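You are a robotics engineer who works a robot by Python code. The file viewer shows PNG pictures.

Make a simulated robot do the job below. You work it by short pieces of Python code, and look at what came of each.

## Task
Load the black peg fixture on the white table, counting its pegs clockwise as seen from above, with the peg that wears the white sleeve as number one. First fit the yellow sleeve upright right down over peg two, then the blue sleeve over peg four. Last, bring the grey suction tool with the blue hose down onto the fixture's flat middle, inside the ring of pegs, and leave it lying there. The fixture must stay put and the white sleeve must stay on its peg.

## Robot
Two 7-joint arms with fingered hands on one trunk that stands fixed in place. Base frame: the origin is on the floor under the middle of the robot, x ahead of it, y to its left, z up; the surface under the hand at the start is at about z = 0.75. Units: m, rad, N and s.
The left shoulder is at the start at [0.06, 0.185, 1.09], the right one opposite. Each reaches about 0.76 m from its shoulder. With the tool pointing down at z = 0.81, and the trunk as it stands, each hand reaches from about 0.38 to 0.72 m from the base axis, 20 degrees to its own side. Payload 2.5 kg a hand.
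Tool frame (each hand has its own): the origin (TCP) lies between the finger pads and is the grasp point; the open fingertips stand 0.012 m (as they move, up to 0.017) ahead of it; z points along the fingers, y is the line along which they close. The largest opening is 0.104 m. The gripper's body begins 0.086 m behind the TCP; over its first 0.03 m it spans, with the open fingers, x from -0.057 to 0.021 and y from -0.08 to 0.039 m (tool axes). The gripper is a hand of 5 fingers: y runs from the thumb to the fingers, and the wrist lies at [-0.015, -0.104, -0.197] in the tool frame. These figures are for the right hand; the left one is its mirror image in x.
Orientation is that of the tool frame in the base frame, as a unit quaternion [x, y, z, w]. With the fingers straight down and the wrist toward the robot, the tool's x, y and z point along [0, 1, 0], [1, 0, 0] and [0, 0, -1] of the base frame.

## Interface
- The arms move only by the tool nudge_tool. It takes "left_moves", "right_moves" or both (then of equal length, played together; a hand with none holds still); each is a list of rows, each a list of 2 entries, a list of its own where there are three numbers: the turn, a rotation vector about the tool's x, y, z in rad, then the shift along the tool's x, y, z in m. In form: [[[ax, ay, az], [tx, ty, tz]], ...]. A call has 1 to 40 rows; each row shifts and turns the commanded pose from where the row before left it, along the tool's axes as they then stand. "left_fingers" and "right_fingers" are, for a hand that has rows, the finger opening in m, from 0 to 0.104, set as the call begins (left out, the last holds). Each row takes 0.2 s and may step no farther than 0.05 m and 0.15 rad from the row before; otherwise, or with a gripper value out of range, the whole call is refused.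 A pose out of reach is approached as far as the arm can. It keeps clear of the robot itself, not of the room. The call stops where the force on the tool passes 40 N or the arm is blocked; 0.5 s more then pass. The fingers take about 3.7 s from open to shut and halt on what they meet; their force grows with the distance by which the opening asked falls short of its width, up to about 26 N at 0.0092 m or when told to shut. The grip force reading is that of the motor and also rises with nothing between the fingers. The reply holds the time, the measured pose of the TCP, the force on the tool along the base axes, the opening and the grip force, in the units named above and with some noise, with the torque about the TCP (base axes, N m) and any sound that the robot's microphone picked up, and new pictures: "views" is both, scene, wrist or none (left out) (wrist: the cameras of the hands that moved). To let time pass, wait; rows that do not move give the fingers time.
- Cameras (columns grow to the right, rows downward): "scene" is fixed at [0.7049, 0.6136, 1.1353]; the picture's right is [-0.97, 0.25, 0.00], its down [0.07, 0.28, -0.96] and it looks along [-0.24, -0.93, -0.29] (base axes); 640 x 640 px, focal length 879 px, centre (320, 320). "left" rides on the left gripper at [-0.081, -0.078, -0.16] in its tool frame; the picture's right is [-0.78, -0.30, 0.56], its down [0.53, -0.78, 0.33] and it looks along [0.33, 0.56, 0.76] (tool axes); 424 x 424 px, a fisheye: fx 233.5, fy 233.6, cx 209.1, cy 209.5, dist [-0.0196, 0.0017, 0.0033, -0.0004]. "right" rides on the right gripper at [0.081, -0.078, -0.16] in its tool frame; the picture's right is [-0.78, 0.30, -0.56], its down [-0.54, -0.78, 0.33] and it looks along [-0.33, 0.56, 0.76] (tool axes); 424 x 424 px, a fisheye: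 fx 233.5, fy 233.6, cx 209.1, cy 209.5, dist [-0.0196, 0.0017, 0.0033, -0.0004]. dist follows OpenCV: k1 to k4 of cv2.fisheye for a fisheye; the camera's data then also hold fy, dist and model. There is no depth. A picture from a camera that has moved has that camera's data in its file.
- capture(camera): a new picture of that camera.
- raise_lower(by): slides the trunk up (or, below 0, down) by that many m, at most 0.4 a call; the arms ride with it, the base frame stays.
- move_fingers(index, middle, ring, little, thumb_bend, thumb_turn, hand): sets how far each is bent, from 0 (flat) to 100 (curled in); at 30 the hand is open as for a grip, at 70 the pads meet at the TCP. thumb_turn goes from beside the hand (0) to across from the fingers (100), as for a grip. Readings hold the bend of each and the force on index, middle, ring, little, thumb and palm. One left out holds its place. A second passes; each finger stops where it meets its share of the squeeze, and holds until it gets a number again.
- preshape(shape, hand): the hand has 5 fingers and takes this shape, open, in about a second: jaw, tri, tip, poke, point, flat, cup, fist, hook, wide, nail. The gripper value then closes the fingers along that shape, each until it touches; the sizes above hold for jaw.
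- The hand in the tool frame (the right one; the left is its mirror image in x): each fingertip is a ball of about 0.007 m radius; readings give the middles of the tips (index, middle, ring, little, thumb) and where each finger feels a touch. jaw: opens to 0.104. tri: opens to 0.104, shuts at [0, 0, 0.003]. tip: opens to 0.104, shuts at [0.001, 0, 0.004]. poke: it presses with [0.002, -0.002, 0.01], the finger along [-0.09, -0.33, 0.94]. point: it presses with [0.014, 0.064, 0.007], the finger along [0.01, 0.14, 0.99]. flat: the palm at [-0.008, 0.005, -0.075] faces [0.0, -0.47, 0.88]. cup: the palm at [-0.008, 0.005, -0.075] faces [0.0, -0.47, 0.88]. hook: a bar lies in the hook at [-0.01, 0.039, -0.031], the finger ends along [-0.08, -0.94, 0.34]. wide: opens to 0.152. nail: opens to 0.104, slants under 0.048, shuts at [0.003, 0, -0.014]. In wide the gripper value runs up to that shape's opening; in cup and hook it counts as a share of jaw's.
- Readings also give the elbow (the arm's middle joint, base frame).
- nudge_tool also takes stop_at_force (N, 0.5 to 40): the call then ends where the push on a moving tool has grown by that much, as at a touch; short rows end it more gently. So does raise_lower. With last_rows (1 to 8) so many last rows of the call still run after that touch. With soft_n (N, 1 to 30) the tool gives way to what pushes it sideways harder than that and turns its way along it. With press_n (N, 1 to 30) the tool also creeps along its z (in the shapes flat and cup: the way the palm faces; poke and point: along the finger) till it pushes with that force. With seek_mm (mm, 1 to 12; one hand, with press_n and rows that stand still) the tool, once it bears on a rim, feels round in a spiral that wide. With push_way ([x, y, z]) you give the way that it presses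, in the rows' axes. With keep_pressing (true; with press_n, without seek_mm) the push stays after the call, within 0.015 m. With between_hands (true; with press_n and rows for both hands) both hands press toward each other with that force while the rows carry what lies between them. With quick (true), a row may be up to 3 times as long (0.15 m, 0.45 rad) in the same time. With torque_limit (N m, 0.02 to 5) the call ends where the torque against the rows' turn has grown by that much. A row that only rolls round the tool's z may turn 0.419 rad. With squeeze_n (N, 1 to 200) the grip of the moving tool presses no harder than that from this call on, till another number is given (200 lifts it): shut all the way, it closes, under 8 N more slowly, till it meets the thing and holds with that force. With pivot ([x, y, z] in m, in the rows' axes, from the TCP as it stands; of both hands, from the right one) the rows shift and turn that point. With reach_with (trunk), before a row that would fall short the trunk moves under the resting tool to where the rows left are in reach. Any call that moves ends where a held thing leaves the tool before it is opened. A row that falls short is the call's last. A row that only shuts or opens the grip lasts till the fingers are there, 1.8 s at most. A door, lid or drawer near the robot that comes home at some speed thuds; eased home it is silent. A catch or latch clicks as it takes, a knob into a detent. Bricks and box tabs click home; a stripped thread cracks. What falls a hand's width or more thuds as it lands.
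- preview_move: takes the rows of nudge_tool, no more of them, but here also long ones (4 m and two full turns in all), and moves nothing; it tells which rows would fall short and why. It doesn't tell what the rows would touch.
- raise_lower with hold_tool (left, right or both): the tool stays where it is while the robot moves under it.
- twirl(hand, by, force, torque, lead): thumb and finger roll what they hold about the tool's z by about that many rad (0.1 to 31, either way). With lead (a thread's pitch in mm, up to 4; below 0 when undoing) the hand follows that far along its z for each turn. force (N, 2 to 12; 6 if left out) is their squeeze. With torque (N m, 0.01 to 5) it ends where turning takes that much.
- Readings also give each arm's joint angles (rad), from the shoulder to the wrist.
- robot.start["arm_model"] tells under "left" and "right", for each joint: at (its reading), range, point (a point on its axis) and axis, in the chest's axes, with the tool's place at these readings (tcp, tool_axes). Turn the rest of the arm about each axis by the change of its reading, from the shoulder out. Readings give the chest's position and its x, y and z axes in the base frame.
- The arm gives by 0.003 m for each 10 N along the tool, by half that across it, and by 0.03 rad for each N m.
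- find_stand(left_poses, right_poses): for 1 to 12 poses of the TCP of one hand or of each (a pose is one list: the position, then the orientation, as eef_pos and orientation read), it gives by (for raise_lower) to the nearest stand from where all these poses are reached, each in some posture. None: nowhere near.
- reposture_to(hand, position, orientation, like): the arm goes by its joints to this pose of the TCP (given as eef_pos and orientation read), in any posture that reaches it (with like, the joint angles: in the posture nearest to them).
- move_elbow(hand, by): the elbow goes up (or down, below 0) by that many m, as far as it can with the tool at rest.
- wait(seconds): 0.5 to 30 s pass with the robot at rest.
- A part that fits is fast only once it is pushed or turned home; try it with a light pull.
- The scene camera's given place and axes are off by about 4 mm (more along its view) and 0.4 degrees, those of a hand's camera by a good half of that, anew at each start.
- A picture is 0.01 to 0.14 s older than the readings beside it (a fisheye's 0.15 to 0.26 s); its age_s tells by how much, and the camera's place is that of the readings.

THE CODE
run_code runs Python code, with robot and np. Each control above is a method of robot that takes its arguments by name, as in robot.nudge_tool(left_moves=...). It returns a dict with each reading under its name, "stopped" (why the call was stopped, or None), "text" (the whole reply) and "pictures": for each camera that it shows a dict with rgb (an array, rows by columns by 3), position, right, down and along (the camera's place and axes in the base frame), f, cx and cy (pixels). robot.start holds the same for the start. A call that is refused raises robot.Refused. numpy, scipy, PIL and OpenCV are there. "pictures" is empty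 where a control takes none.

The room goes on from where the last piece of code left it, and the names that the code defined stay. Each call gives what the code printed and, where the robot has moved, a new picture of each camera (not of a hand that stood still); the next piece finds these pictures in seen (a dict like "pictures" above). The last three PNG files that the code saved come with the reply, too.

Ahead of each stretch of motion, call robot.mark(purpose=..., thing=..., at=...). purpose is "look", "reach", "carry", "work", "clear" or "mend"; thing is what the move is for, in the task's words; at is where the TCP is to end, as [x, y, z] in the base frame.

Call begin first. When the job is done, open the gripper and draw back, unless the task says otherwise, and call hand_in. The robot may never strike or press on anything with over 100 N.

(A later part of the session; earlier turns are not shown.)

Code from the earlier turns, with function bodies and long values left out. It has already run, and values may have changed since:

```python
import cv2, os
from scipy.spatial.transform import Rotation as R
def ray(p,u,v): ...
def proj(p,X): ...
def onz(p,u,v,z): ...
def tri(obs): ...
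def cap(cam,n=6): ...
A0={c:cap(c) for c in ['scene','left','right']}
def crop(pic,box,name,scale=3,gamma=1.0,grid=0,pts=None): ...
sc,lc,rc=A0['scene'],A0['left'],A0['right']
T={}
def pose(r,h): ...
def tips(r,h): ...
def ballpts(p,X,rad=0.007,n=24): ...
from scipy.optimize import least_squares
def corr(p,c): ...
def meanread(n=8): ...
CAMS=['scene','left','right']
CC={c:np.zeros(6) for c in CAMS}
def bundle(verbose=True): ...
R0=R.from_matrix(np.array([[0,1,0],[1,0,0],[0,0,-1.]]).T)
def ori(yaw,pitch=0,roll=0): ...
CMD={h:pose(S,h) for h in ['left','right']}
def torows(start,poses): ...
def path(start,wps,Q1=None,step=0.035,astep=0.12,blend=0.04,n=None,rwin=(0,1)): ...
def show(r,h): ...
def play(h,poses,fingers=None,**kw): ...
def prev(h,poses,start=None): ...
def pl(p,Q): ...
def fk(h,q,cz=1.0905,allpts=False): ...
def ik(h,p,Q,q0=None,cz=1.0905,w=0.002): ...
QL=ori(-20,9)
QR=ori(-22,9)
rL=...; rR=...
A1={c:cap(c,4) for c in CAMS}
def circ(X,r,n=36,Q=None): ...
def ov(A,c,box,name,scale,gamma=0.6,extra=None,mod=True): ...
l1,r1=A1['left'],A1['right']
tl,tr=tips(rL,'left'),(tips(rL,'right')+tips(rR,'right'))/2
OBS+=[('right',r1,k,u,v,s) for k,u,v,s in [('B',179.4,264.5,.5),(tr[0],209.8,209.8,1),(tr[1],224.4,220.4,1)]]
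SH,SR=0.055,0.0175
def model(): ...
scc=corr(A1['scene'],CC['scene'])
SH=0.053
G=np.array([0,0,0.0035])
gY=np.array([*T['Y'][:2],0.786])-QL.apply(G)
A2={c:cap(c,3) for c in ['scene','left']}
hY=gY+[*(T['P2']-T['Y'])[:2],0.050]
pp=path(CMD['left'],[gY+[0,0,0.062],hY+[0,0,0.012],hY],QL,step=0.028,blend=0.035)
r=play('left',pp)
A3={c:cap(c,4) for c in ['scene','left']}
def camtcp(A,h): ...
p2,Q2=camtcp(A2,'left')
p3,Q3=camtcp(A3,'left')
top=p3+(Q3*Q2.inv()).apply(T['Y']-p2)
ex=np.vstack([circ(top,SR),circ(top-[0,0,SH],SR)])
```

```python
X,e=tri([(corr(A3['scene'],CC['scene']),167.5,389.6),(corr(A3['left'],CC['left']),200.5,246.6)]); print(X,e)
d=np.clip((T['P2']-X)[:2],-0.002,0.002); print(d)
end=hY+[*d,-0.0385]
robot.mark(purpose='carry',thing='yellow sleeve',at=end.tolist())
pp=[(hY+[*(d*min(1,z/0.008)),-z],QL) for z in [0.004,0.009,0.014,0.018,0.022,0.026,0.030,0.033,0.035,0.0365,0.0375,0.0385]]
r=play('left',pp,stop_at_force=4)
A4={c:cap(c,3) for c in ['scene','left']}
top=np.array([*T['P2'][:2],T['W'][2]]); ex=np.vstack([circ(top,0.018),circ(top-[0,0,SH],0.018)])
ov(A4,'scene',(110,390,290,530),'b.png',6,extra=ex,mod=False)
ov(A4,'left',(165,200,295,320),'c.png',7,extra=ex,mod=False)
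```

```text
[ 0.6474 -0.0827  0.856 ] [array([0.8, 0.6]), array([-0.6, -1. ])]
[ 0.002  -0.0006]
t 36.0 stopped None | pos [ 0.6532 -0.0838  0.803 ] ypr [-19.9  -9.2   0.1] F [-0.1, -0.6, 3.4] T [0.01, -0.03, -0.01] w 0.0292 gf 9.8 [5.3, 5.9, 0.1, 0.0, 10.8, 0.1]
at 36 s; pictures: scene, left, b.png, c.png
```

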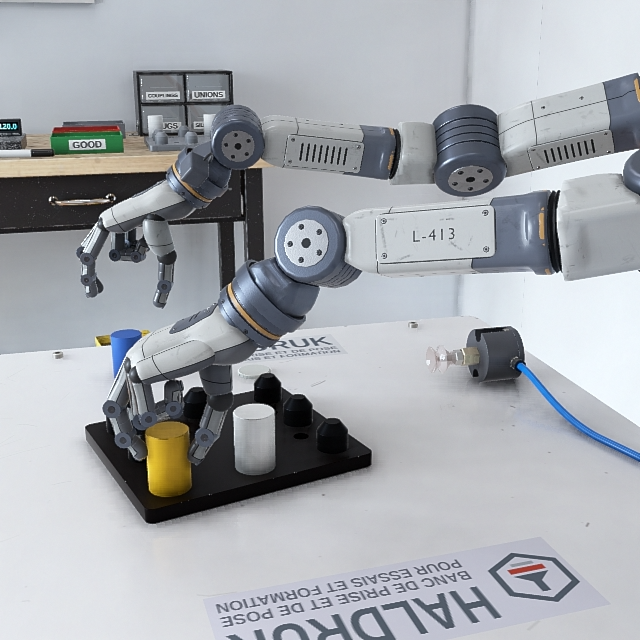

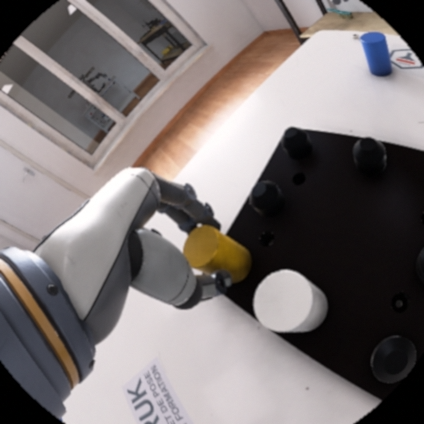

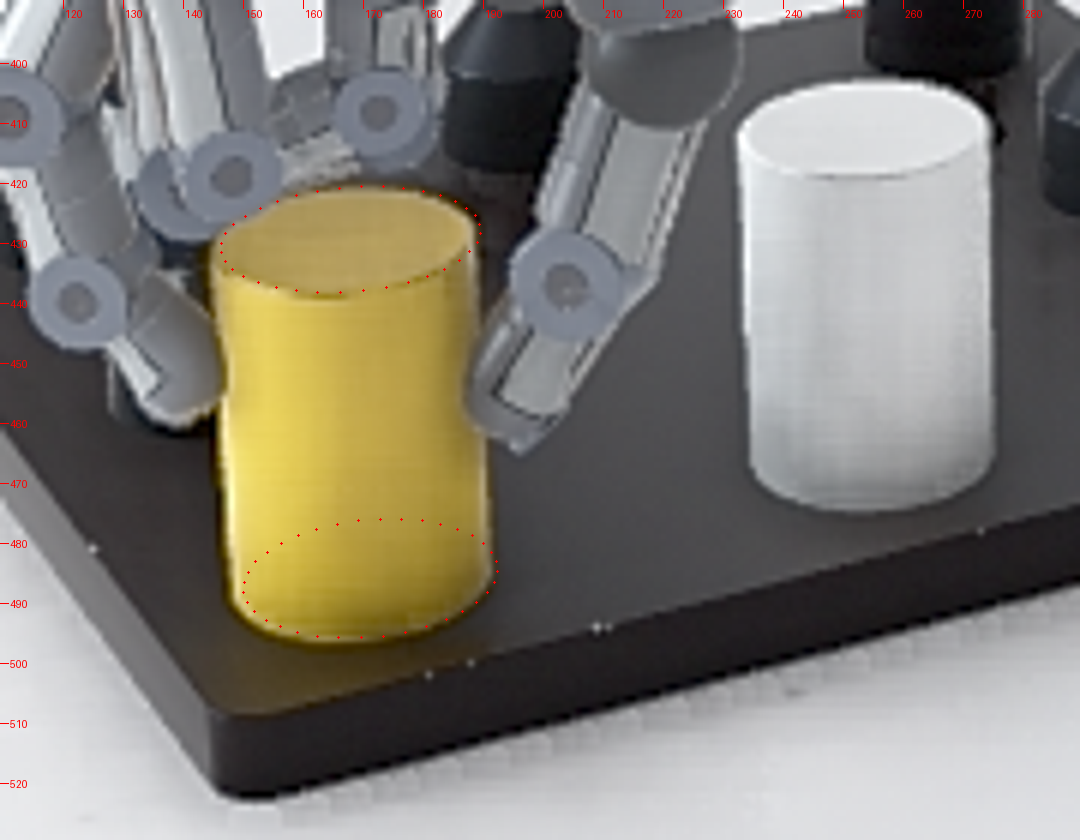

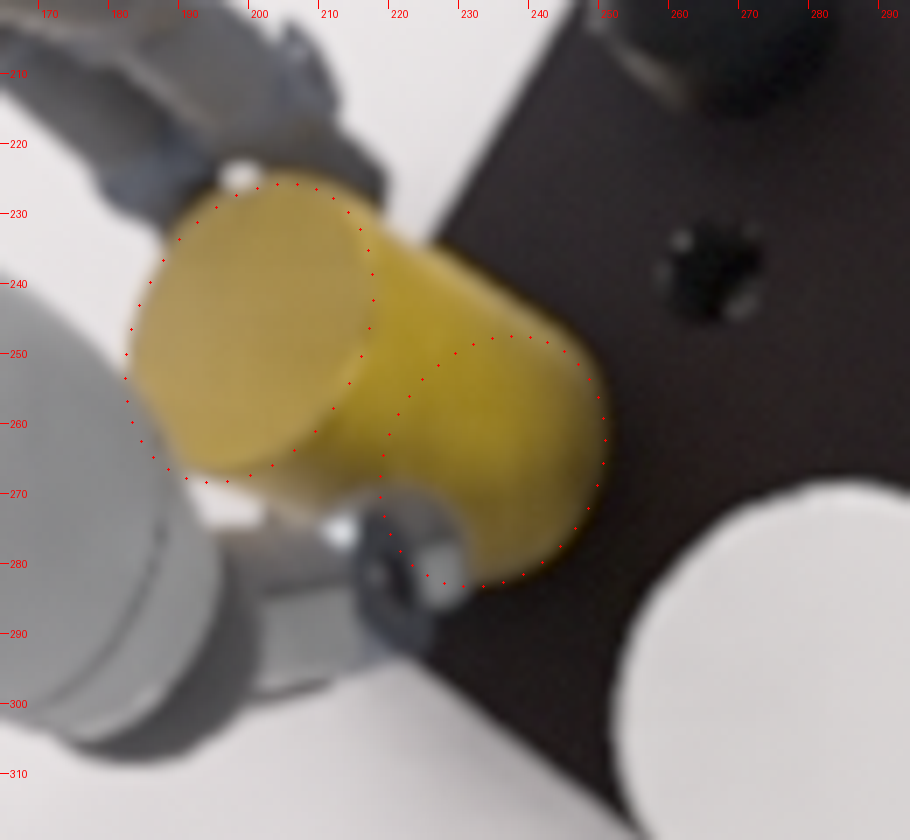

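```python
restL=np.array([0.57,0.12,0.99])
robot.mark(purpose='clear',thing='yellow sleeve',at=restL.tolist())
r=play('left',[CMD['left']],0.054)
p0=CMD['left'][0]
r=play('left',path(CMD['left'],[p0+[0,0,0.085],restL],ori(-25,0),blend=0.05,rwin=(.2,1)))
CMD['right']=(np.array([0.6664,-0.4020,0.8563]),QR)
gB=np.array([T['B'][0]+0.0005,T['B'][1],0.786])-QR.apply(G)
pp=path(CMD['right'],[gB],QR,step=0.018)
t=robot.preview_move(right_moves=torows(CMD['right'],pp))['text']; print(t)
if 'fall short' not in t:
    robot.mark(purpose='reach',thing='blue sleeve',at=gB.tolist())
    r=play('right',pp,0.052)
    if r['stopped'] is None and np.linalg.norm(pose(r,'right')[0]-gB)<0.004:
        r=play('right',[CMD['right']],0.0,squeeze_n=10)
        print(r['right_fingertips'],r.get('right_touch'),r['chest position'],r['right_joint angles'])
```

```text
t 37.7 stopped None | pos [ 0.6513 -0.0837  0.8001] ypr [-19.9  -9.    0.1] F [0.1, -0.1, 0.0] T [-0.01, -0.02, 0.05] w 0.0534 gf 0.1 [0.0, 0.0, 0.0, 0.1, 0.1, 0.0]
t 40.6 stopped None | pos [0.5707 0.1216 0.9911] ypr [-24.7  -0.1  -0.1] F [-0.5, 0.4, 0.1] T [0.0, 0.0, 0.0] w 0.0536 gf 0.1 [0.0, 0.0, 0.0, 0.0, 0.1, 0.0]
every row is in reach
right fingertips at the last pose, as now bent (base frame): [[0.712, -0.41, 0.791], [0.704, -0.427, 0.79], [0.648, -0.421, 0.842], [0.642, -0.431, 0.848], [0.636, -0.389, 0.779]]
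t 42.2 stopped None | pos [ 0.6717 -0.4042  0.7884] ypr [-21.8  -9.   -0. ] F [0.1, -0.3, 0.3] T [-0.03, 0.04, 0.0] w 0.0521 gf 0.1 [0.1, 0.0, 0.0, 0.0, 0.1, 0.1]
t 44.0 stopped None | pos [ 0.6717 -0.4045  0.7888] ypr [-21.8  -9.   -0.2] F [0.7, 0.2, 1.6] T [-0.01, 0.02, -0.01] w 0.0291 gf 7.4 [3.6, 3.7, 0.0, 0.0, 7.0, 0.1]
[[0.0081, 0.0204, 0.004], [-0.0083, 0.0209, 0.0043], [-0.0246, -0.0075, -0.0611], [-0.036, -0.0069, -0.0659], [-0.0004, -0.0251, 0.0036]] [[0.0064, 0.0153, 0.0041], [-0.0074, 0.0165, 0.0033], None, None, [-0.0006, -0.0206, 0.004]] [-0.0002, -0.0006, 1.0904] [1.175, 0.457, -0.634, 0.346, 0.592, -0.67, 0.229]
at 44 s; pictures: scene, right, left
```

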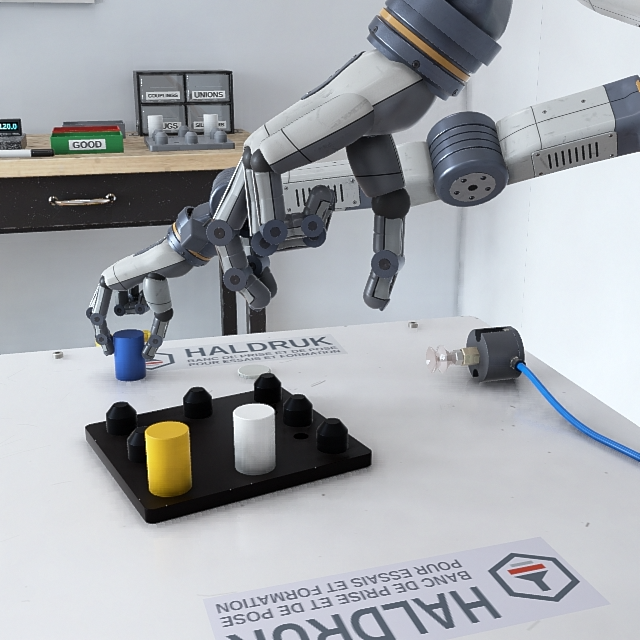

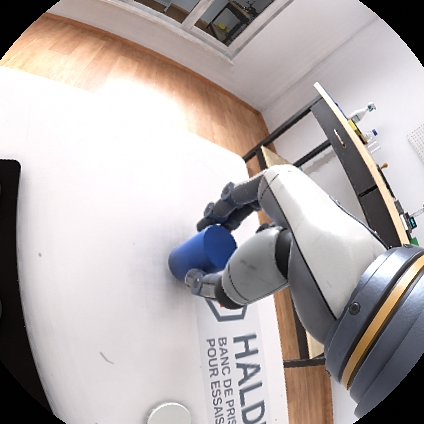

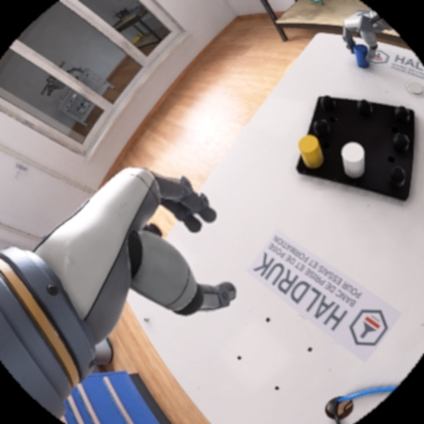

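```python
A5={c:cap(c,4) for c in ['scene','right']}
SR=0.018
ov(A5,'scene',(85,305,175,395),'a.png',10)
ov(A5,'right',(155,200,255,300),'b.png',9)
p5,Q5=camtcp(A5,'right'); print(p5,gB)
```

```text
[ 0.6688 -0.4051  0.7881] [ 0.669  -0.4046  0.7895]
at 47 s; pictures: a.png, b.png
```

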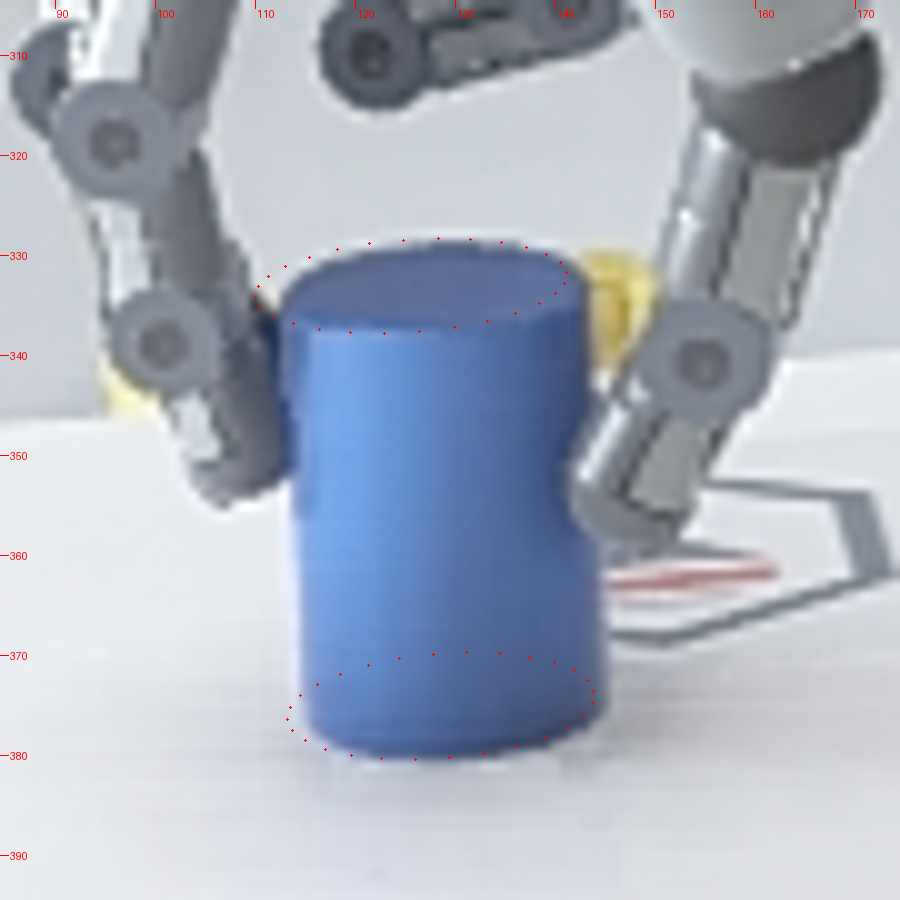

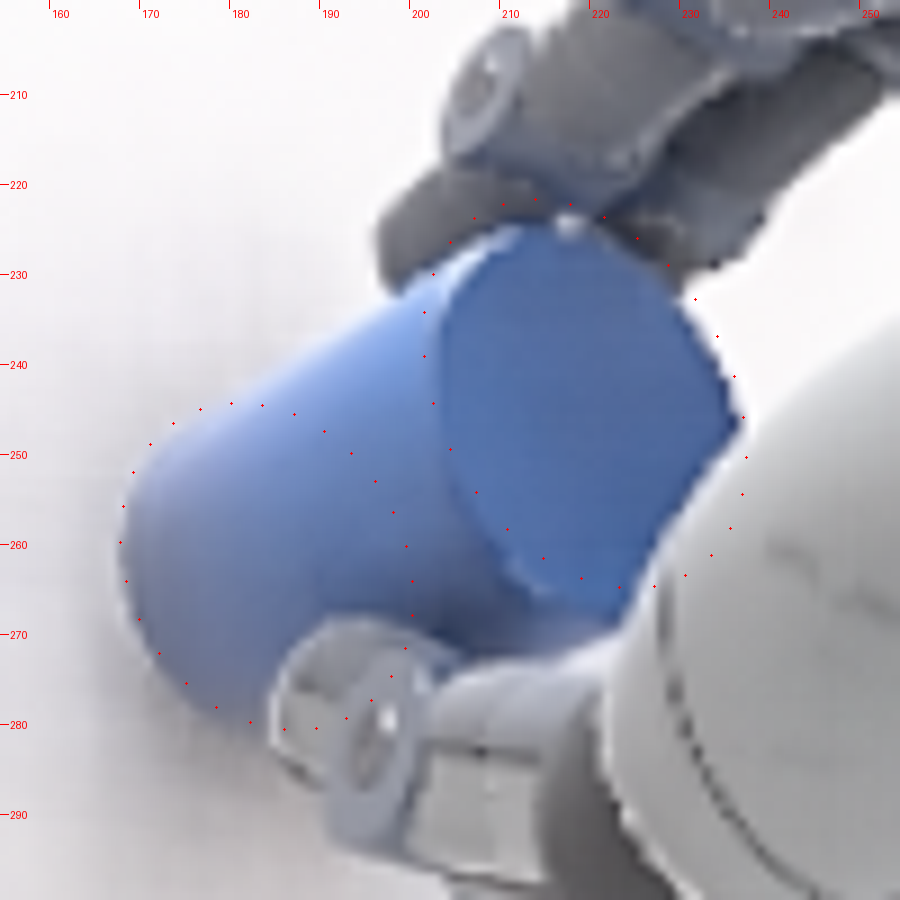

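```python
QR2=ori(-12,8.5)
hB=np.array([T['P4'][0]+0.0017,T['P4'][1]-0.0003,gB[2]+0.050])
pp=path(CMD['right'],[gB+[0,0,0.062],hB+[0,0,0.012],hB],QR2,step=0.03,blend=0.035,rwin=(.15,.9))
t=robot.preview_move(right_moves=torows(CMD['right'],pp+[(hB-[0,0,0.04],QR2)]))['text']; print(t)
assert 'fall short' not in t
robot.mark(purpose='carry',thing='blue sleeve',at=(hB-[0,0,0.037]).tolist())
r=play('right',pp)
A6={c:cap(c,4) for c in CAMS}
p6,Q6=camtcp(A6,'right'); print(p6,hB)
top=np.array([*T['P4'][:2],T['B'][2]+p6[2]-p5[2]])
ex=np.vstack([circ(top,SR),circ(top-[0,0,SH],SR)])
def model():
    P=[]
    for k,X in T.items():
        if k[0]=='P' and k!='P2': P+=[circ(X,0.0075,12),circ(X-[0,0,0.026],0.0147,20)]
        elif k in 'W': P+=[circ(X,SR,28),circ(X-[0,0,SH],SR,28)]
    return np.vstack(P)
ov(A6,'scene',(70,320,180,450),'b.png',8,extra=ex)
ov(A6,'right',(60,190,245,370),'c.png',6,extra=ex)
```

```text
every row is in reach
right fingertips at the last pose, as now bent (base frame): [[0.709, -0.211, 0.797], [0.708, -0.229, 0.797], [0.67, -0.237, 0.862], [0.665, -0.248, 0.868], [0.665, -0.21, 0.792]]
t 51.6 stopped None | pos [ 0.6893 -0.2144  0.8381] ypr [-11.8  -8.6  -0.1] F [0.1, 0.1, -0.4] T [-0.01, 0.04, 0.0] w 0.0286 gf 10.0 [4.7, 4.5, 0.0, 0.0, 9.3, 0.0]
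[ 0.6883 -0.2155  0.8387] [ 0.6854 -0.2162  0.8395]
at 52 s; pictures: scene, right, b.png, c.png
```

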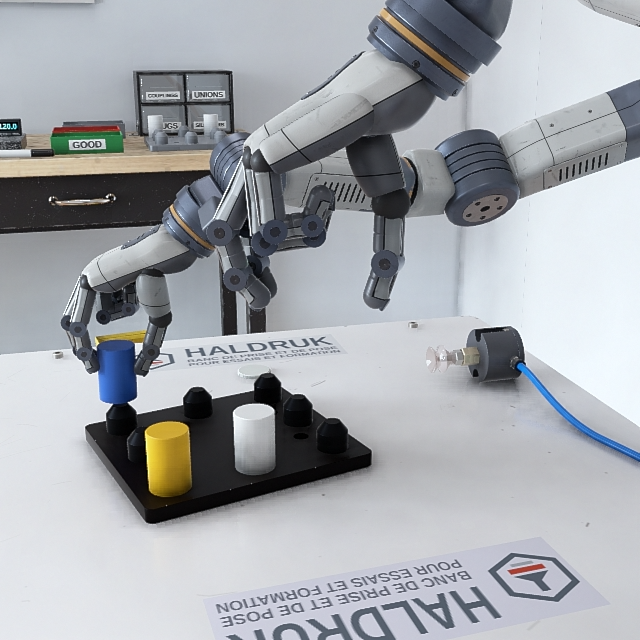

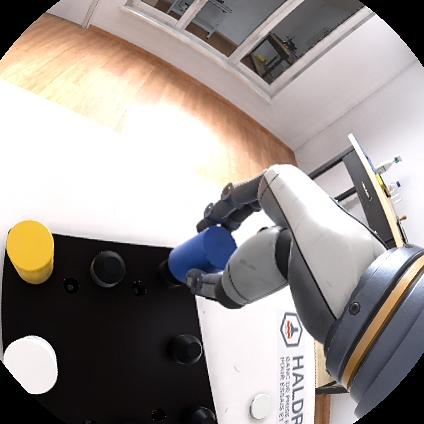

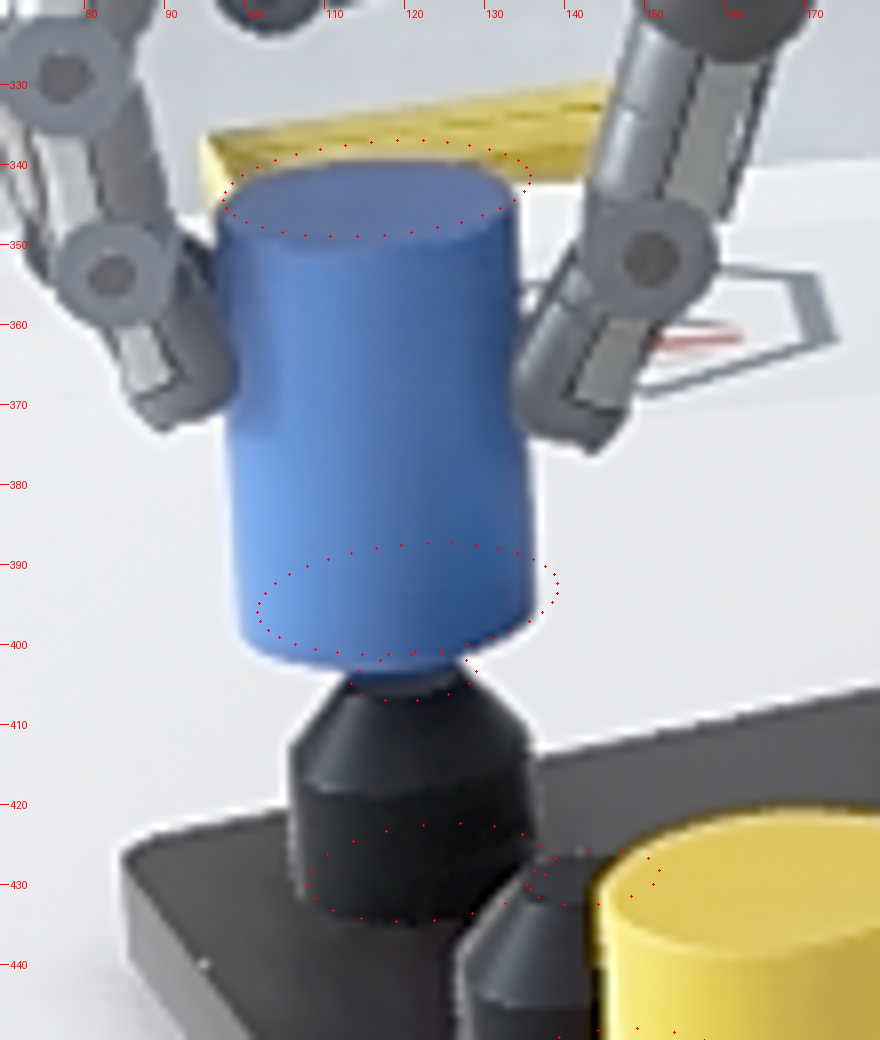

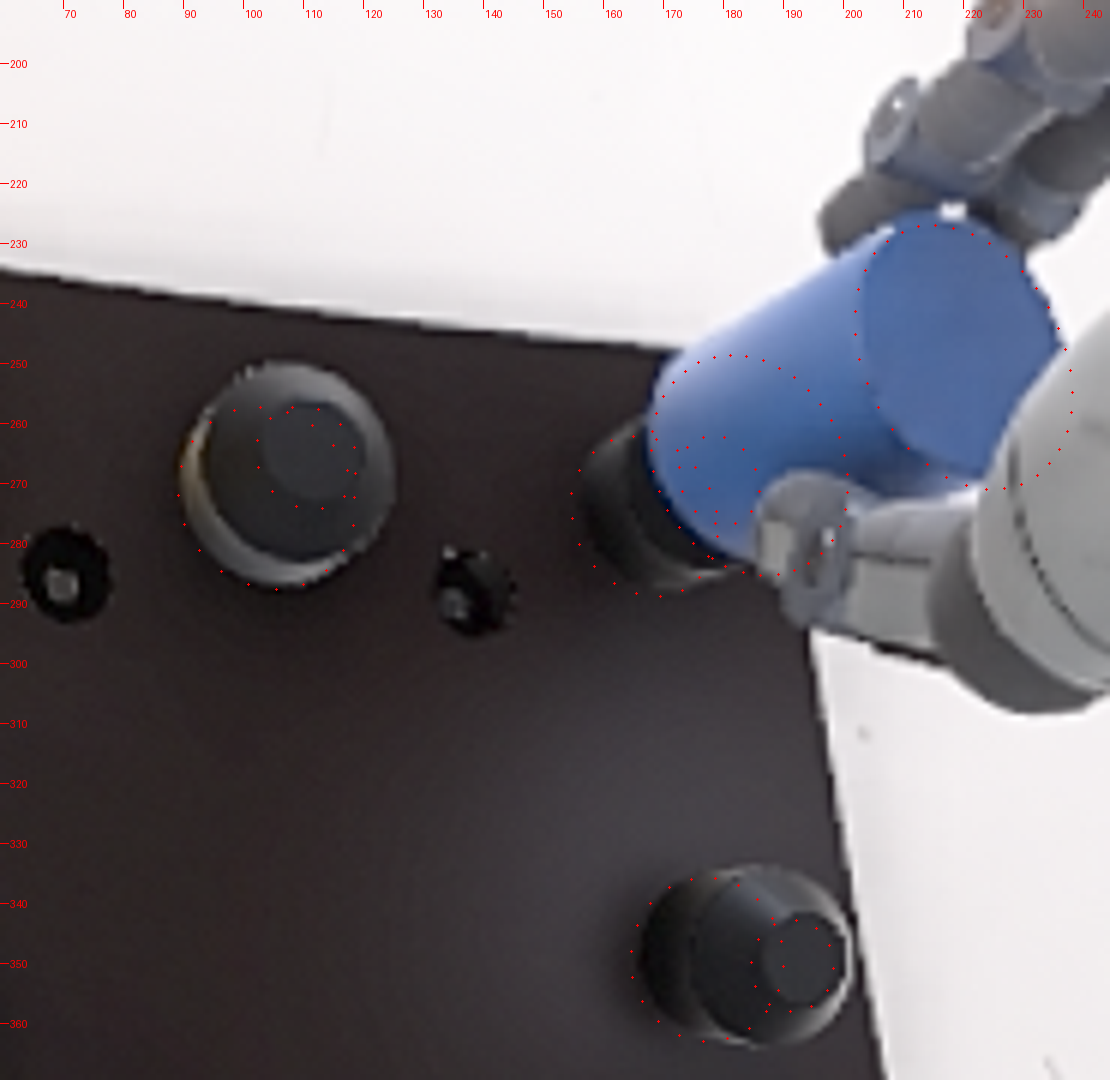

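```python
d=np.array([-0.0017,-0.0008])
end=hB+[*d,-0.037]
robot.mark(purpose='carry',thing='blue sleeve',at=end.tolist())
pp=[(hB+[*(d*min(1,z/0.008)),-z],ori(-12,8.5-min(1,z/0.008))) for z in [0.004,0.009,0.014,0.018,0.022,0.026,0.029,0.032,0.034,0.035,0.036,0.037]]
r=play('right',pp,stop_at_force=4)
A7={c:cap(c,3) for c in ['scene','right']}
top=np.array([*T['P4'][:2],T['W'][2]]); ex=np.vstack([circ(top,0.018),circ(top-[0,0,SH],0.018)])
ov(A7,'scene',(70,340,200,470),'b.png',7,extra=ex,mod=False)
ov(A7,'right',(60,190,245,370),'c.png',5,extra=ex)
print(camtcp(A7,'right')[0],r['right_joint angles'])
```

```text
t 54.9 stopped None | pos [ 0.6873 -0.2169  0.8011] ypr [-11.9  -7.5  -0.2] F [0.5, 0.1, 1.8] T [-0.02, 0.04, 0.02] w 0.0285 gf 10.1 [4.8, 4.7, 0.1, 0.0, 9.9, 0.1]
[ 0.6876 -0.2164  0.8014] [1.105, 0.29, -0.763, 0.723, 0.41, -0.925, 0.555]
at 55 s; pictures: scene, right, b.png, c.png
```

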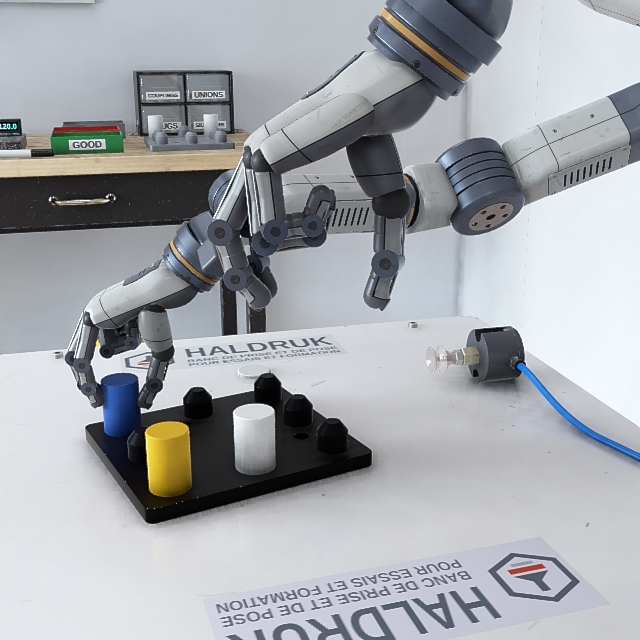

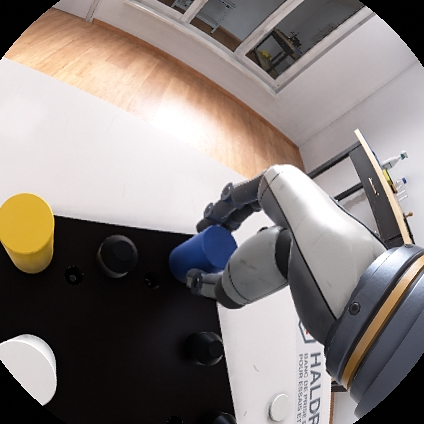

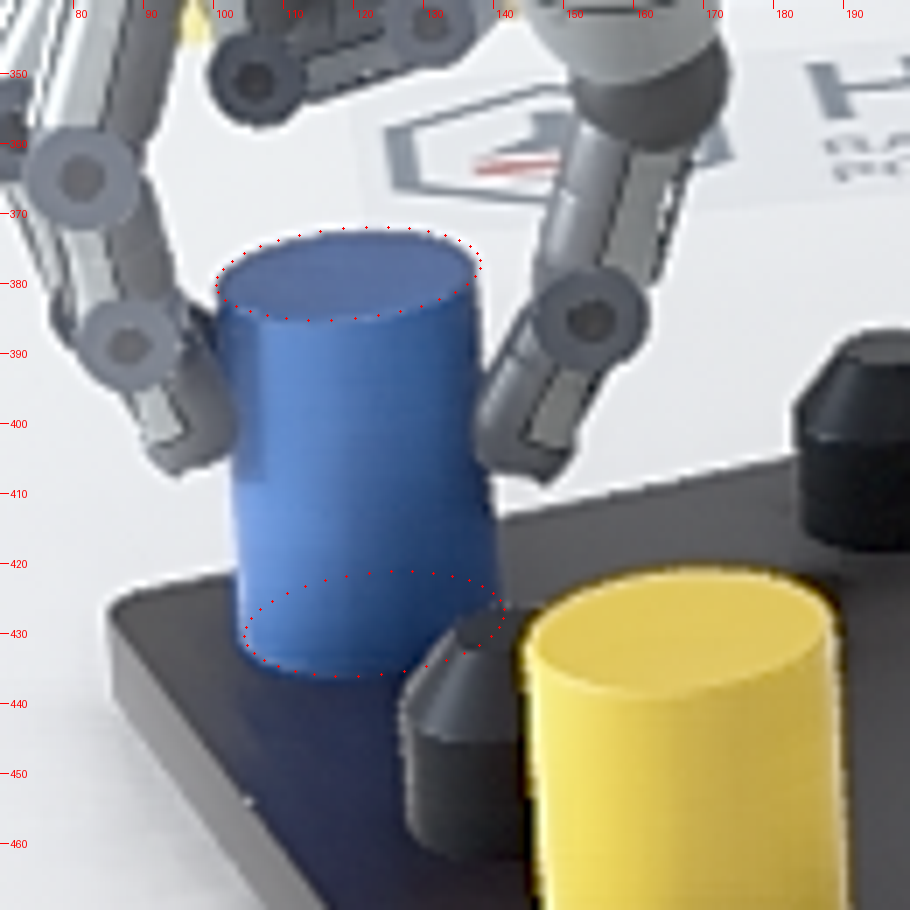

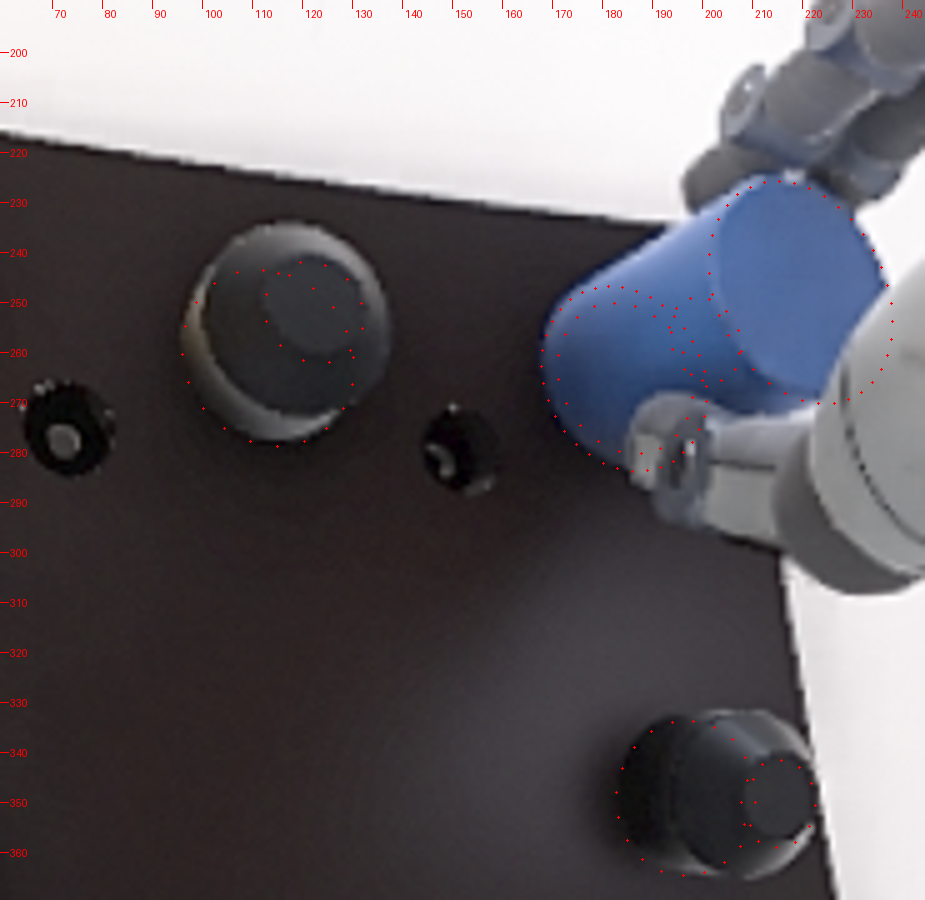

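```python
OBS+=[('right',A6['right'],'P3',111.7,264.4,.5),('right',A6['right'],'P5',193.3,349.2,.5),('right',A7['right'],'P3',123.6,250.3,.5),('right',A7['right'],'P5',216,348.9,.5)]
s=bundle(False); print(2*s.cost,CC)
scc=corr(sc,CC['scene']); rcc=corr(rc,CC['right'])
f8=lambda L:np.array(L)/8+[414.5,314.5]
front=f8([(410,250),(420,190),(440,145),(478,113),(530,150),(565,210),(585,290),(590,380),(580,470),(555,525),(470,510),(440,450),(425,400)])
rear=f8([(765,89),(810,120),(850,190),(872,270),(877,340),(850,465)])
def rim(c,yaw,r,off=0,n=720):
    a=np.array([np.cos(yaw),np.sin(yaw),0]); b=np.array([-a[1],a[0],0]); t=np.linspace(0,2*np.pi,n,endpoint=False)
    return c+a*off+r*(np.outer(np.cos(t),b)+np.outer(np.sin(t),[0,0,1]))
def sdist(P,pts):
    C=P.astype(np.float32).reshape(-1,1,2)*100
    return np.array([cv2.pointPolygonTest(C,(float(u*100),float(v*100)),True)/100 for u,v in pts])
def res(x):
    c=x[:3]; yaw,r,L,Ln=x[3:]; a=np.array([np.cos(yaw),np.sin(yaw),0])
    return np.r_[sdist(proj(scc,rim(c,yaw,r)),front),sdist(proj(scc,rim(c,yaw,r,-L)),rear),proj(scc,c+a*Ln)-[430.7,359.3],(c[2]-r-0.7537)/0.001]
s=least_squares(res,[0.267,-0.29,0.782,0.01,0.029,0.045,0.058],diff_step=1e-3,x_scale=[.001,.001,.001,.01,.001,.001,.001]); TL=s.x; print(TL,np.degrees(TL[3]),np.round(s.fun,1))
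def toolpts(x,n=30): return np.vstack([rim(x[:3],x[3],x[4],0,n),rim(x[:3],x[3],x[4],-x[5],n),rim(x[:3],x[3],0.014,x[6],n)])
ov(A0,'scene',(415,315,545,400),'a.png',8,extra=toolpts(TL),mod=False)
ov(A0,'right',(50,370,190,424),'b.png',7,1.3,extra=toolpts(TL),mod=False)
l6=corr(A6['left'],CC['left'])
crop(A6['left'],(280,330,424,424),'c.png',6,0.8,10)
print([onz(l6,u,v,0.757) for u,v in [(339,409),(350,398),(375,391),(397,390)]],[onz(scc,u,v,0.757) for u,v in [(580,425),(610,442),(639,457)]])
print('table edge',[onz(scc,u,v,0.7537) for u,v in [(485,320),(527,352),(639,426)]])
```

```text
75.63452260165319 {'scene': array([ 0.0036,  0.005 ,  0.0072, -0.0018,  0.0044,  0.0042]), 'left': array([ 0.0023,  0.0005, -0.0034,  0.0029, -0.0045,  0.002 ]), 'right': array([-0.0023,  0.0021, -0.0014,  0.0009,  0.0048,  0.0006])}
[ 0.2759 -0.279   0.7849 -0.0018  0.0312  0.0442  0.0573] -0.1022816339233236 [-0.2 -0.1  0.2 -0.1  0.5 -0.1 -0.1  0.1 -0.1 -0.4 -0.1  0.1  0.1 -0.1
  0.2  0.  -0.2 -0.2  0.3  0.   0.4 -0. ]
[array([0.3336, 0.2334, 0.757 ]), array([0.3362, 0.207 , 0.757 ]), array([0.3122, 0.1724, 0.757 ]), array([0.2813, 0.1494, 0.757 ])] [array([ 0.2293, -0.1258,  0.757 ]), array([ 0.2225, -0.0817,  0.757 ]), array([ 0.2146, -0.0452,  0.757 ])]
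table edge [array([ 0.1621, -0.4965,  0.7537]), array([ 0.1698, -0.3545,  0.7537]), array([ 0.1677, -0.1141,  0.7537])]
at 55 s; pictures: a.png, b.png, c.png
```

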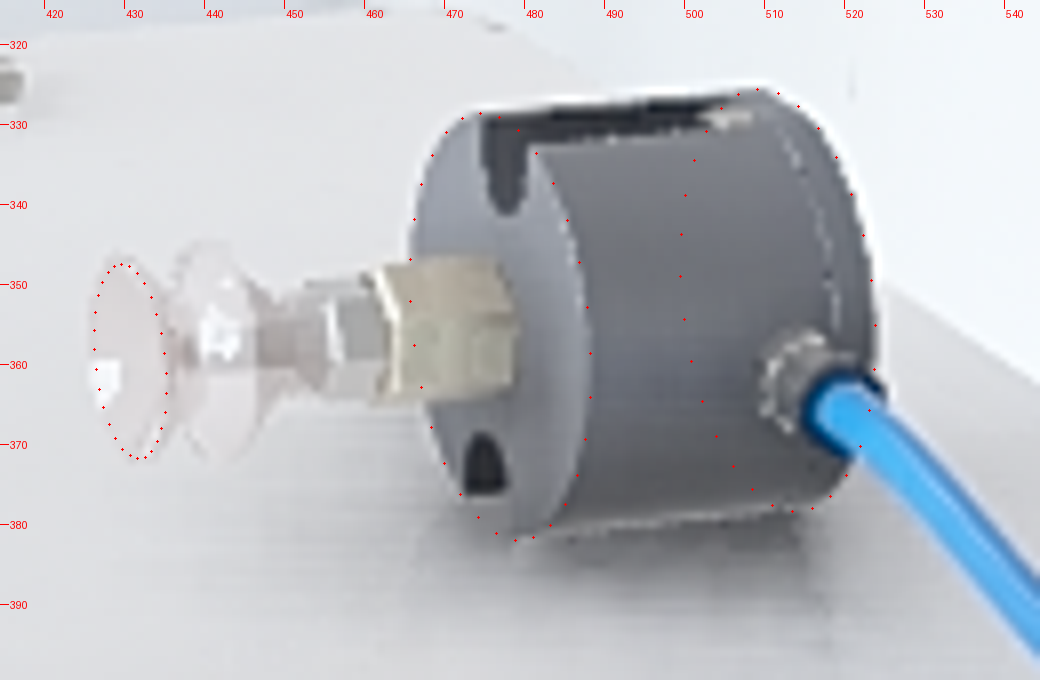

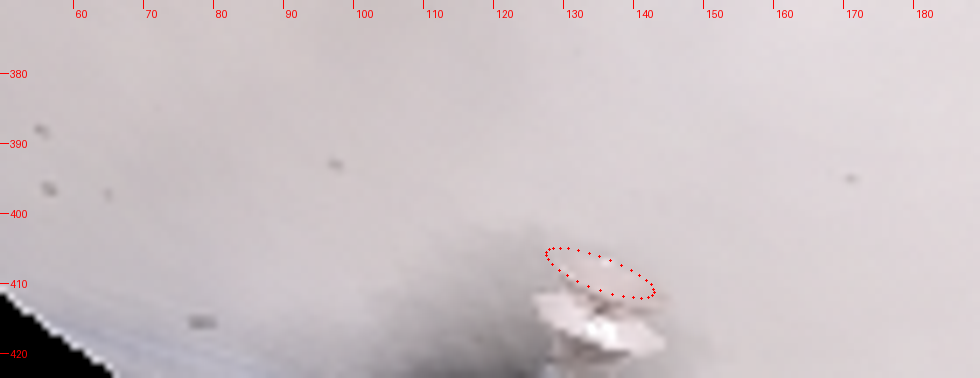

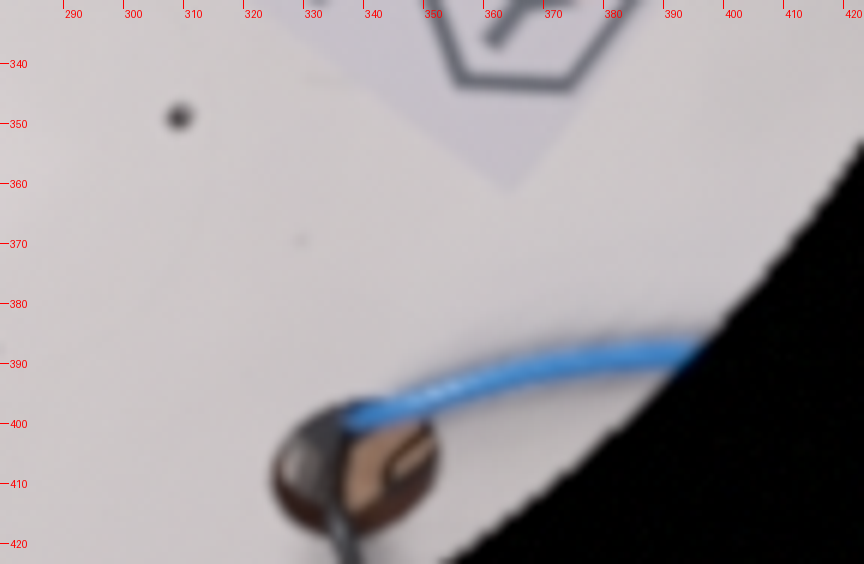

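```python
C=np.mean([T[k] for k in ['P2','P4','P6','P8']],0); ex_=(T['P3']-T['P7']); fy=np.degrees(np.arctan2(ex_[1],ex_[0])); RF=R.from_euler('z',fy,degrees=True); print(C,fy)
gT=np.array([0.262,-0.279,0.786]); QT=ori(-90)
plT=C+RF.apply([-0.005,-0.005,0]); plT[2]=0.80; QP=ori(-48); print(plT)
cur=pose(r,'right'); q0=np.array(r['right_joint angles'])
for by in [0.08,0.11,0.14,0.17]:
    dz=np.array([0,0,by])
    a=path(cur,[gT+[0,0,0.12]-dz,gT-dz],QT,n=18,rwin=(0.05,.75),blend=0.05)
    b=path(a[-1],[gT+[0,0,0.09]-dz,plT+[0,0,0.08]-dz,plT-dz],QP,n=18,rwin=(.15,.8))
    print(by,robot.preview_move(right_moves=torows(cur,a+b))['text'].split('\n')[0])
    q=q0.copy()
    for i,(p,Q) in enumerate(a+b):
        q,e,er=ik('right',p,Q,q,w=0.01)
        if i in (8,12,17,22,27,35): print('   ',i,np.round(q,2),round(e,4),round(er,3),'elbow',np.round(fk('right',q,1.0905+by,True)[2][3],2))
```

```text
[ 0.5895 -0.1701  0.7936] 14.625338816845154
[ 0.5859 -0.1762  0.8   ]
0.08 every row is in reach
    8 [ 0.98  0.89 -1.19  2.06  0.58 -1.99  2.01] 0.0001 0.001 elbow [ 0.22 -0.38  1.07]
    12 [ 1.49  1.11 -1.9   2.46  1.11 -1.99  2.96] 0.0 0.0 elbow [ 0.2  -0.42  1.15]
    17 [ 1.06  1.03 -1.89  2.25  0.75 -1.84  2.98] 0.0 0.0 elbow [ 0.19 -0.41  1.09]
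    22 [ 1.35  1.08 -1.82  2.41  1.   -1.99  2.88] 0.0 0.0 elbow [ 0.2  -0.41  1.13]
    27 [ 1.47  0.74 -1.8   1.86  0.91 -1.73  2.27] 0.0 0.0 elbow [ 0.27 -0.35  1.15]
    35 [ 1.32  0.32 -1.82  1.01  0.85 -1.25  1.82] 0.0 0.0 elbow [ 0.31 -0.25  1.1 ]
0.11 every row is in reach
    8 [ 0.82  0.86 -1.07  2.04  0.46 -1.99  1.94] 0.0001 0.001 elbow [ 0.21 -0.38  1.08]
    12 [ 1.28  1.1  -1.81  2.41  0.98 -1.98  2.94] 0.0 0.0 elbow [ 0.19 -0.42  1.16]
    17 [ 0.98  0.99 -1.88  2.15  0.69 -1.78  2.98] 0.0 0.0 elbow [ 0.19 -0.4   1.1 ]
    22 [ 1.18  1.06 -1.76  2.35  0.88 -1.97  2.86] 0.0 0.0 elbow [ 0.2  -0.41  1.14]
    27 [ 1.34  0.73 -1.74  1.81  0.82 -1.71  2.26] 0.0 0.0 elbow [ 0.27 -0.35  1.15]
    35 [ 1.23  0.28 -1.76  0.9   0.78 -1.2   1.79] 0.0 0.0 elbow [ 0.31 -0.24  1.11]
0.14 every row is in reach
    8 [ 0.64  0.78 -0.9   2.01  0.3  -1.99  1.84] 0.0001 0.0 elbow [ 0.19 -0.36  1.08]
    12 [ 1.08  1.08 -1.71  2.34  0.85 -1.97  2.91] 0.0 0.0 elbow [ 0.19 -0.41  1.16]
    17 [ 0.88  0.94 -1.85  2.05  0.62 -1.73  2.97] 0.0 0.0 elbow [ 0.19 -0.39  1.12]
    22 [ 1.06  1.03 -1.75  2.28  0.78 -1.92  2.86] 0.0 0.0 elbow [ 0.19 -0.41  1.15]
    27 [ 1.25  0.71 -1.73  1.76  0.75 -1.67  2.26] 0.0 0.0 elbow [ 0.27 -0.35  1.16]
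    35 [ 1.15  0.21 -1.74  0.75  0.74 -1.12  1.77] 0.0 0.0 elbow [ 0.3  -0.22  1.12]
0.17 every row is in reach
    8 [ 0.39  0.6  -0.61  1.98  0.01 -1.97  1.58] 0.0 0.0 elbow [ 0.16 -0.33  1.05]
    12 [ 0.87  1.05 -1.58  2.27  0.72 -1.96  2.85] 0.0 0.0 elbow [ 0.18 -0.41  1.16]
    17 [ 0.7   0.91 -1.7   1.93  0.52 -1.71  2.9 ] 0.0 0.0 elbow [ 0.18 -0.39  1.12]
    22 [ 0.86  1.   -1.62  2.19  0.65 -1.91  2.8 ] 0.0 0.0 elbow [ 0.18 -0.4   1.15]
    27 [ 1.1   0.68 -1.62  1.68  0.63 -1.66  2.22] 0.0 0.0 elbow [ 0.26 -0.34  1.16]
    35 [ 1.05  0.11 -1.63  0.52  0.64 -1.03  1.7 ] 0.0 0.0 elbow [ 0.29 -0.19  1.13]
at 59 s; pictures: scene
```

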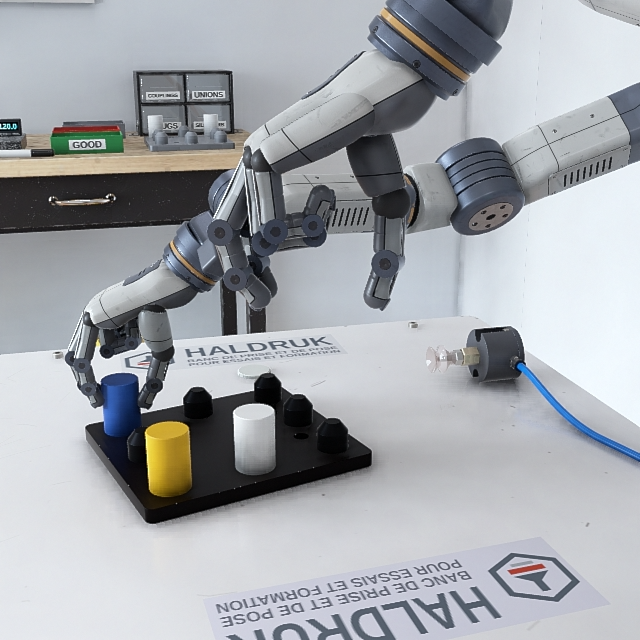

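```python
p0=pose(r,'right')[0]
robot.mark(purpose='clear',thing='blue sleeve',at=(p0+[0,0,0.11]).tolist())
r=play('right',[CMD['right']],0.056)
r=robot.raise_lower(by=0.11); show(r,'right'); print(r['chest position'])
CMD['right']=(pose(r,'right')[0],CMD['right'][1]); CMD['left']=(CMD['left'][0]+[0,0,0.11],CMD['left'][1])
pL,QL_=camtcp(A1,'left')
for nm,uv,xt in [('littlePIP',(221.1,429.9),0.046),('littleDIP',(251.9,426.9),0.044),('ringPIP',(209.5,430.9),0.033),('ringDIP',(251.5,429.9),0.032)]:
    o,d=ray(scc,*uv); o=QL_.inv().apply(o-pL); d=QL_.inv().apply(d); print(nm,o+d*(xt-o[0])/d[0])
for uv in [(509.5,362.5),(515.3,362.5)]:
    o,d=ray(scc,*uv); print(o+d*(-0.248-o[1])/d[1])
```

```text
t 60.7 stopped None | pos [ 0.6878 -0.2166  0.8004] ypr [-11.9  -7.5  -0.2] F [1.2, -0.2, 0.8] T [-0.02, 0.01, 0.02] w 0.0569 gf 0.0 [0.0, 0.0, 0.0, 0.0, 0.0, 0.0]
t 62.7 stopped None | pos [ 0.6877 -0.2164  0.9097] ypr [-11.9  -7.4  -0.1] F [-0.6, -0.3, 0.8] T [0.01, 0.02, 0.01] w 0.0569 gf 0.1 [0.0, 0.1, 0.1, 0.1, 0.0, 0.0]
[0.0003, -0.0001, 1.1999]
littlePIP [ 0.046   0.0136 -0.045 ]
littleDIP [ 0.044  -0.0057 -0.05  ]
ringPIP [ 0.033   0.0231 -0.0364]
ringDIP [ 0.032  -0.0045 -0.0422]
[ 0.2495 -0.248   0.7844]
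[ 0.2422 -0.248   0.7837]
at 63 s; pictures: scene, right, left
```

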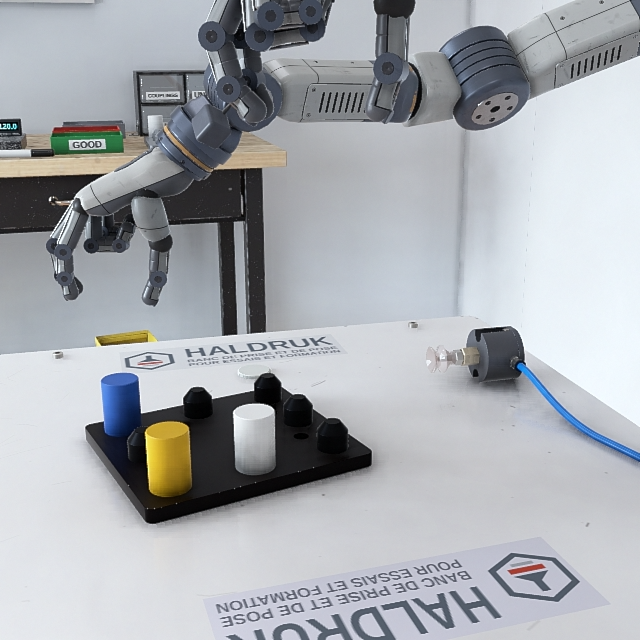

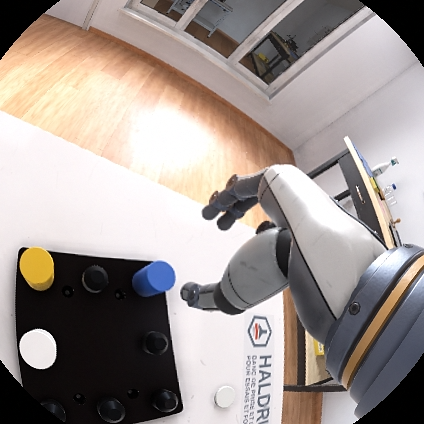

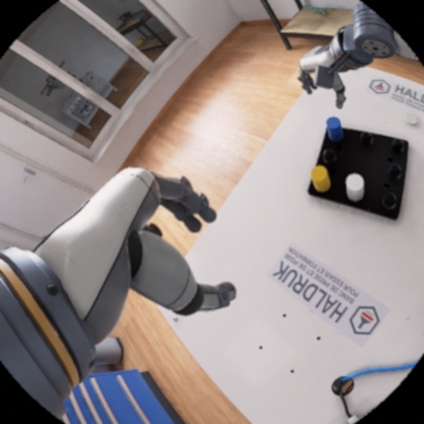

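```python
QT=ori(-90,0,-7)
gT=np.array([0.2605,-0.279,0.783])-QT.apply(G)
hT=gT+[0,0,0.055]
pp=path(CMD['right'],[hT+[0,0,0.035],hT],QT,step=0.036,rwin=(0.0,.92),blend=0.06)
t=robot.preview_move(right_moves=torows(CMD['right'],pp+[(gT,QT)]))['text']; print(len(pp),t,QT.apply([0,0,1]))
assert 'fall short' not in t
robot.mark(purpose='reach',thing='grey suction tool',at=gT.tolist())
r=play('right',pp,0.084); print(r['right_joint angles'],r['right_elbow'],r['chest position'],r['right_fingertips'])
A8={c:cap(c,4) for c in ['scene','right']}
print(camtcp(A8,'right')[0],hT)
ov(A8,'scene',(400,230,580,400),'a.png',6,extra=toolpts(TL),mod=False)
ov(A8,'right',(90,170,260,340),'b.png',6,extra=toolpts(TL),mod=False)
```

```text
18 every row is in reach
right fingertips at the last pose, as now bent (base frame): [[0.269, -0.315, 0.782], [0.251, -0.314, 0.785], [0.243, -0.272, 0.845], [0.232, -0.27, 0.854], [0.26, -0.243, 0.785]] [-0.1219 -0.     -0.9925]
t 68.9 stopped None | pos [ 0.2607 -0.2796  0.8422] ypr [-90.   0.  -7.] F [0.0, -0.8, -0.3] T [-0.04, 0.0, 0.03] w 0.0847 gf 0.0 [0.1, 0.0, 0.0, 0.0, 0.0, 0.1]
[1.089, 1.047, -1.759, 2.255, 0.922, -1.932, 2.848] [0.1935, -0.4068, 1.1257] [-0.0002, -0.0008, 1.1993] [[0.0094, 0.0489, 0.0045], [-0.0082, 0.0493, 0.0044], [-0.0257, -0.007, -0.0549], [-0.0376, -0.0096, -0.0615], [-0.0008, -0.0503, 0.0038]]
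[ 0.2584 -0.2794  0.8424] [ 0.2609 -0.279   0.8415]
at 69 s; pictures: scene, right, a.png, b.png
```

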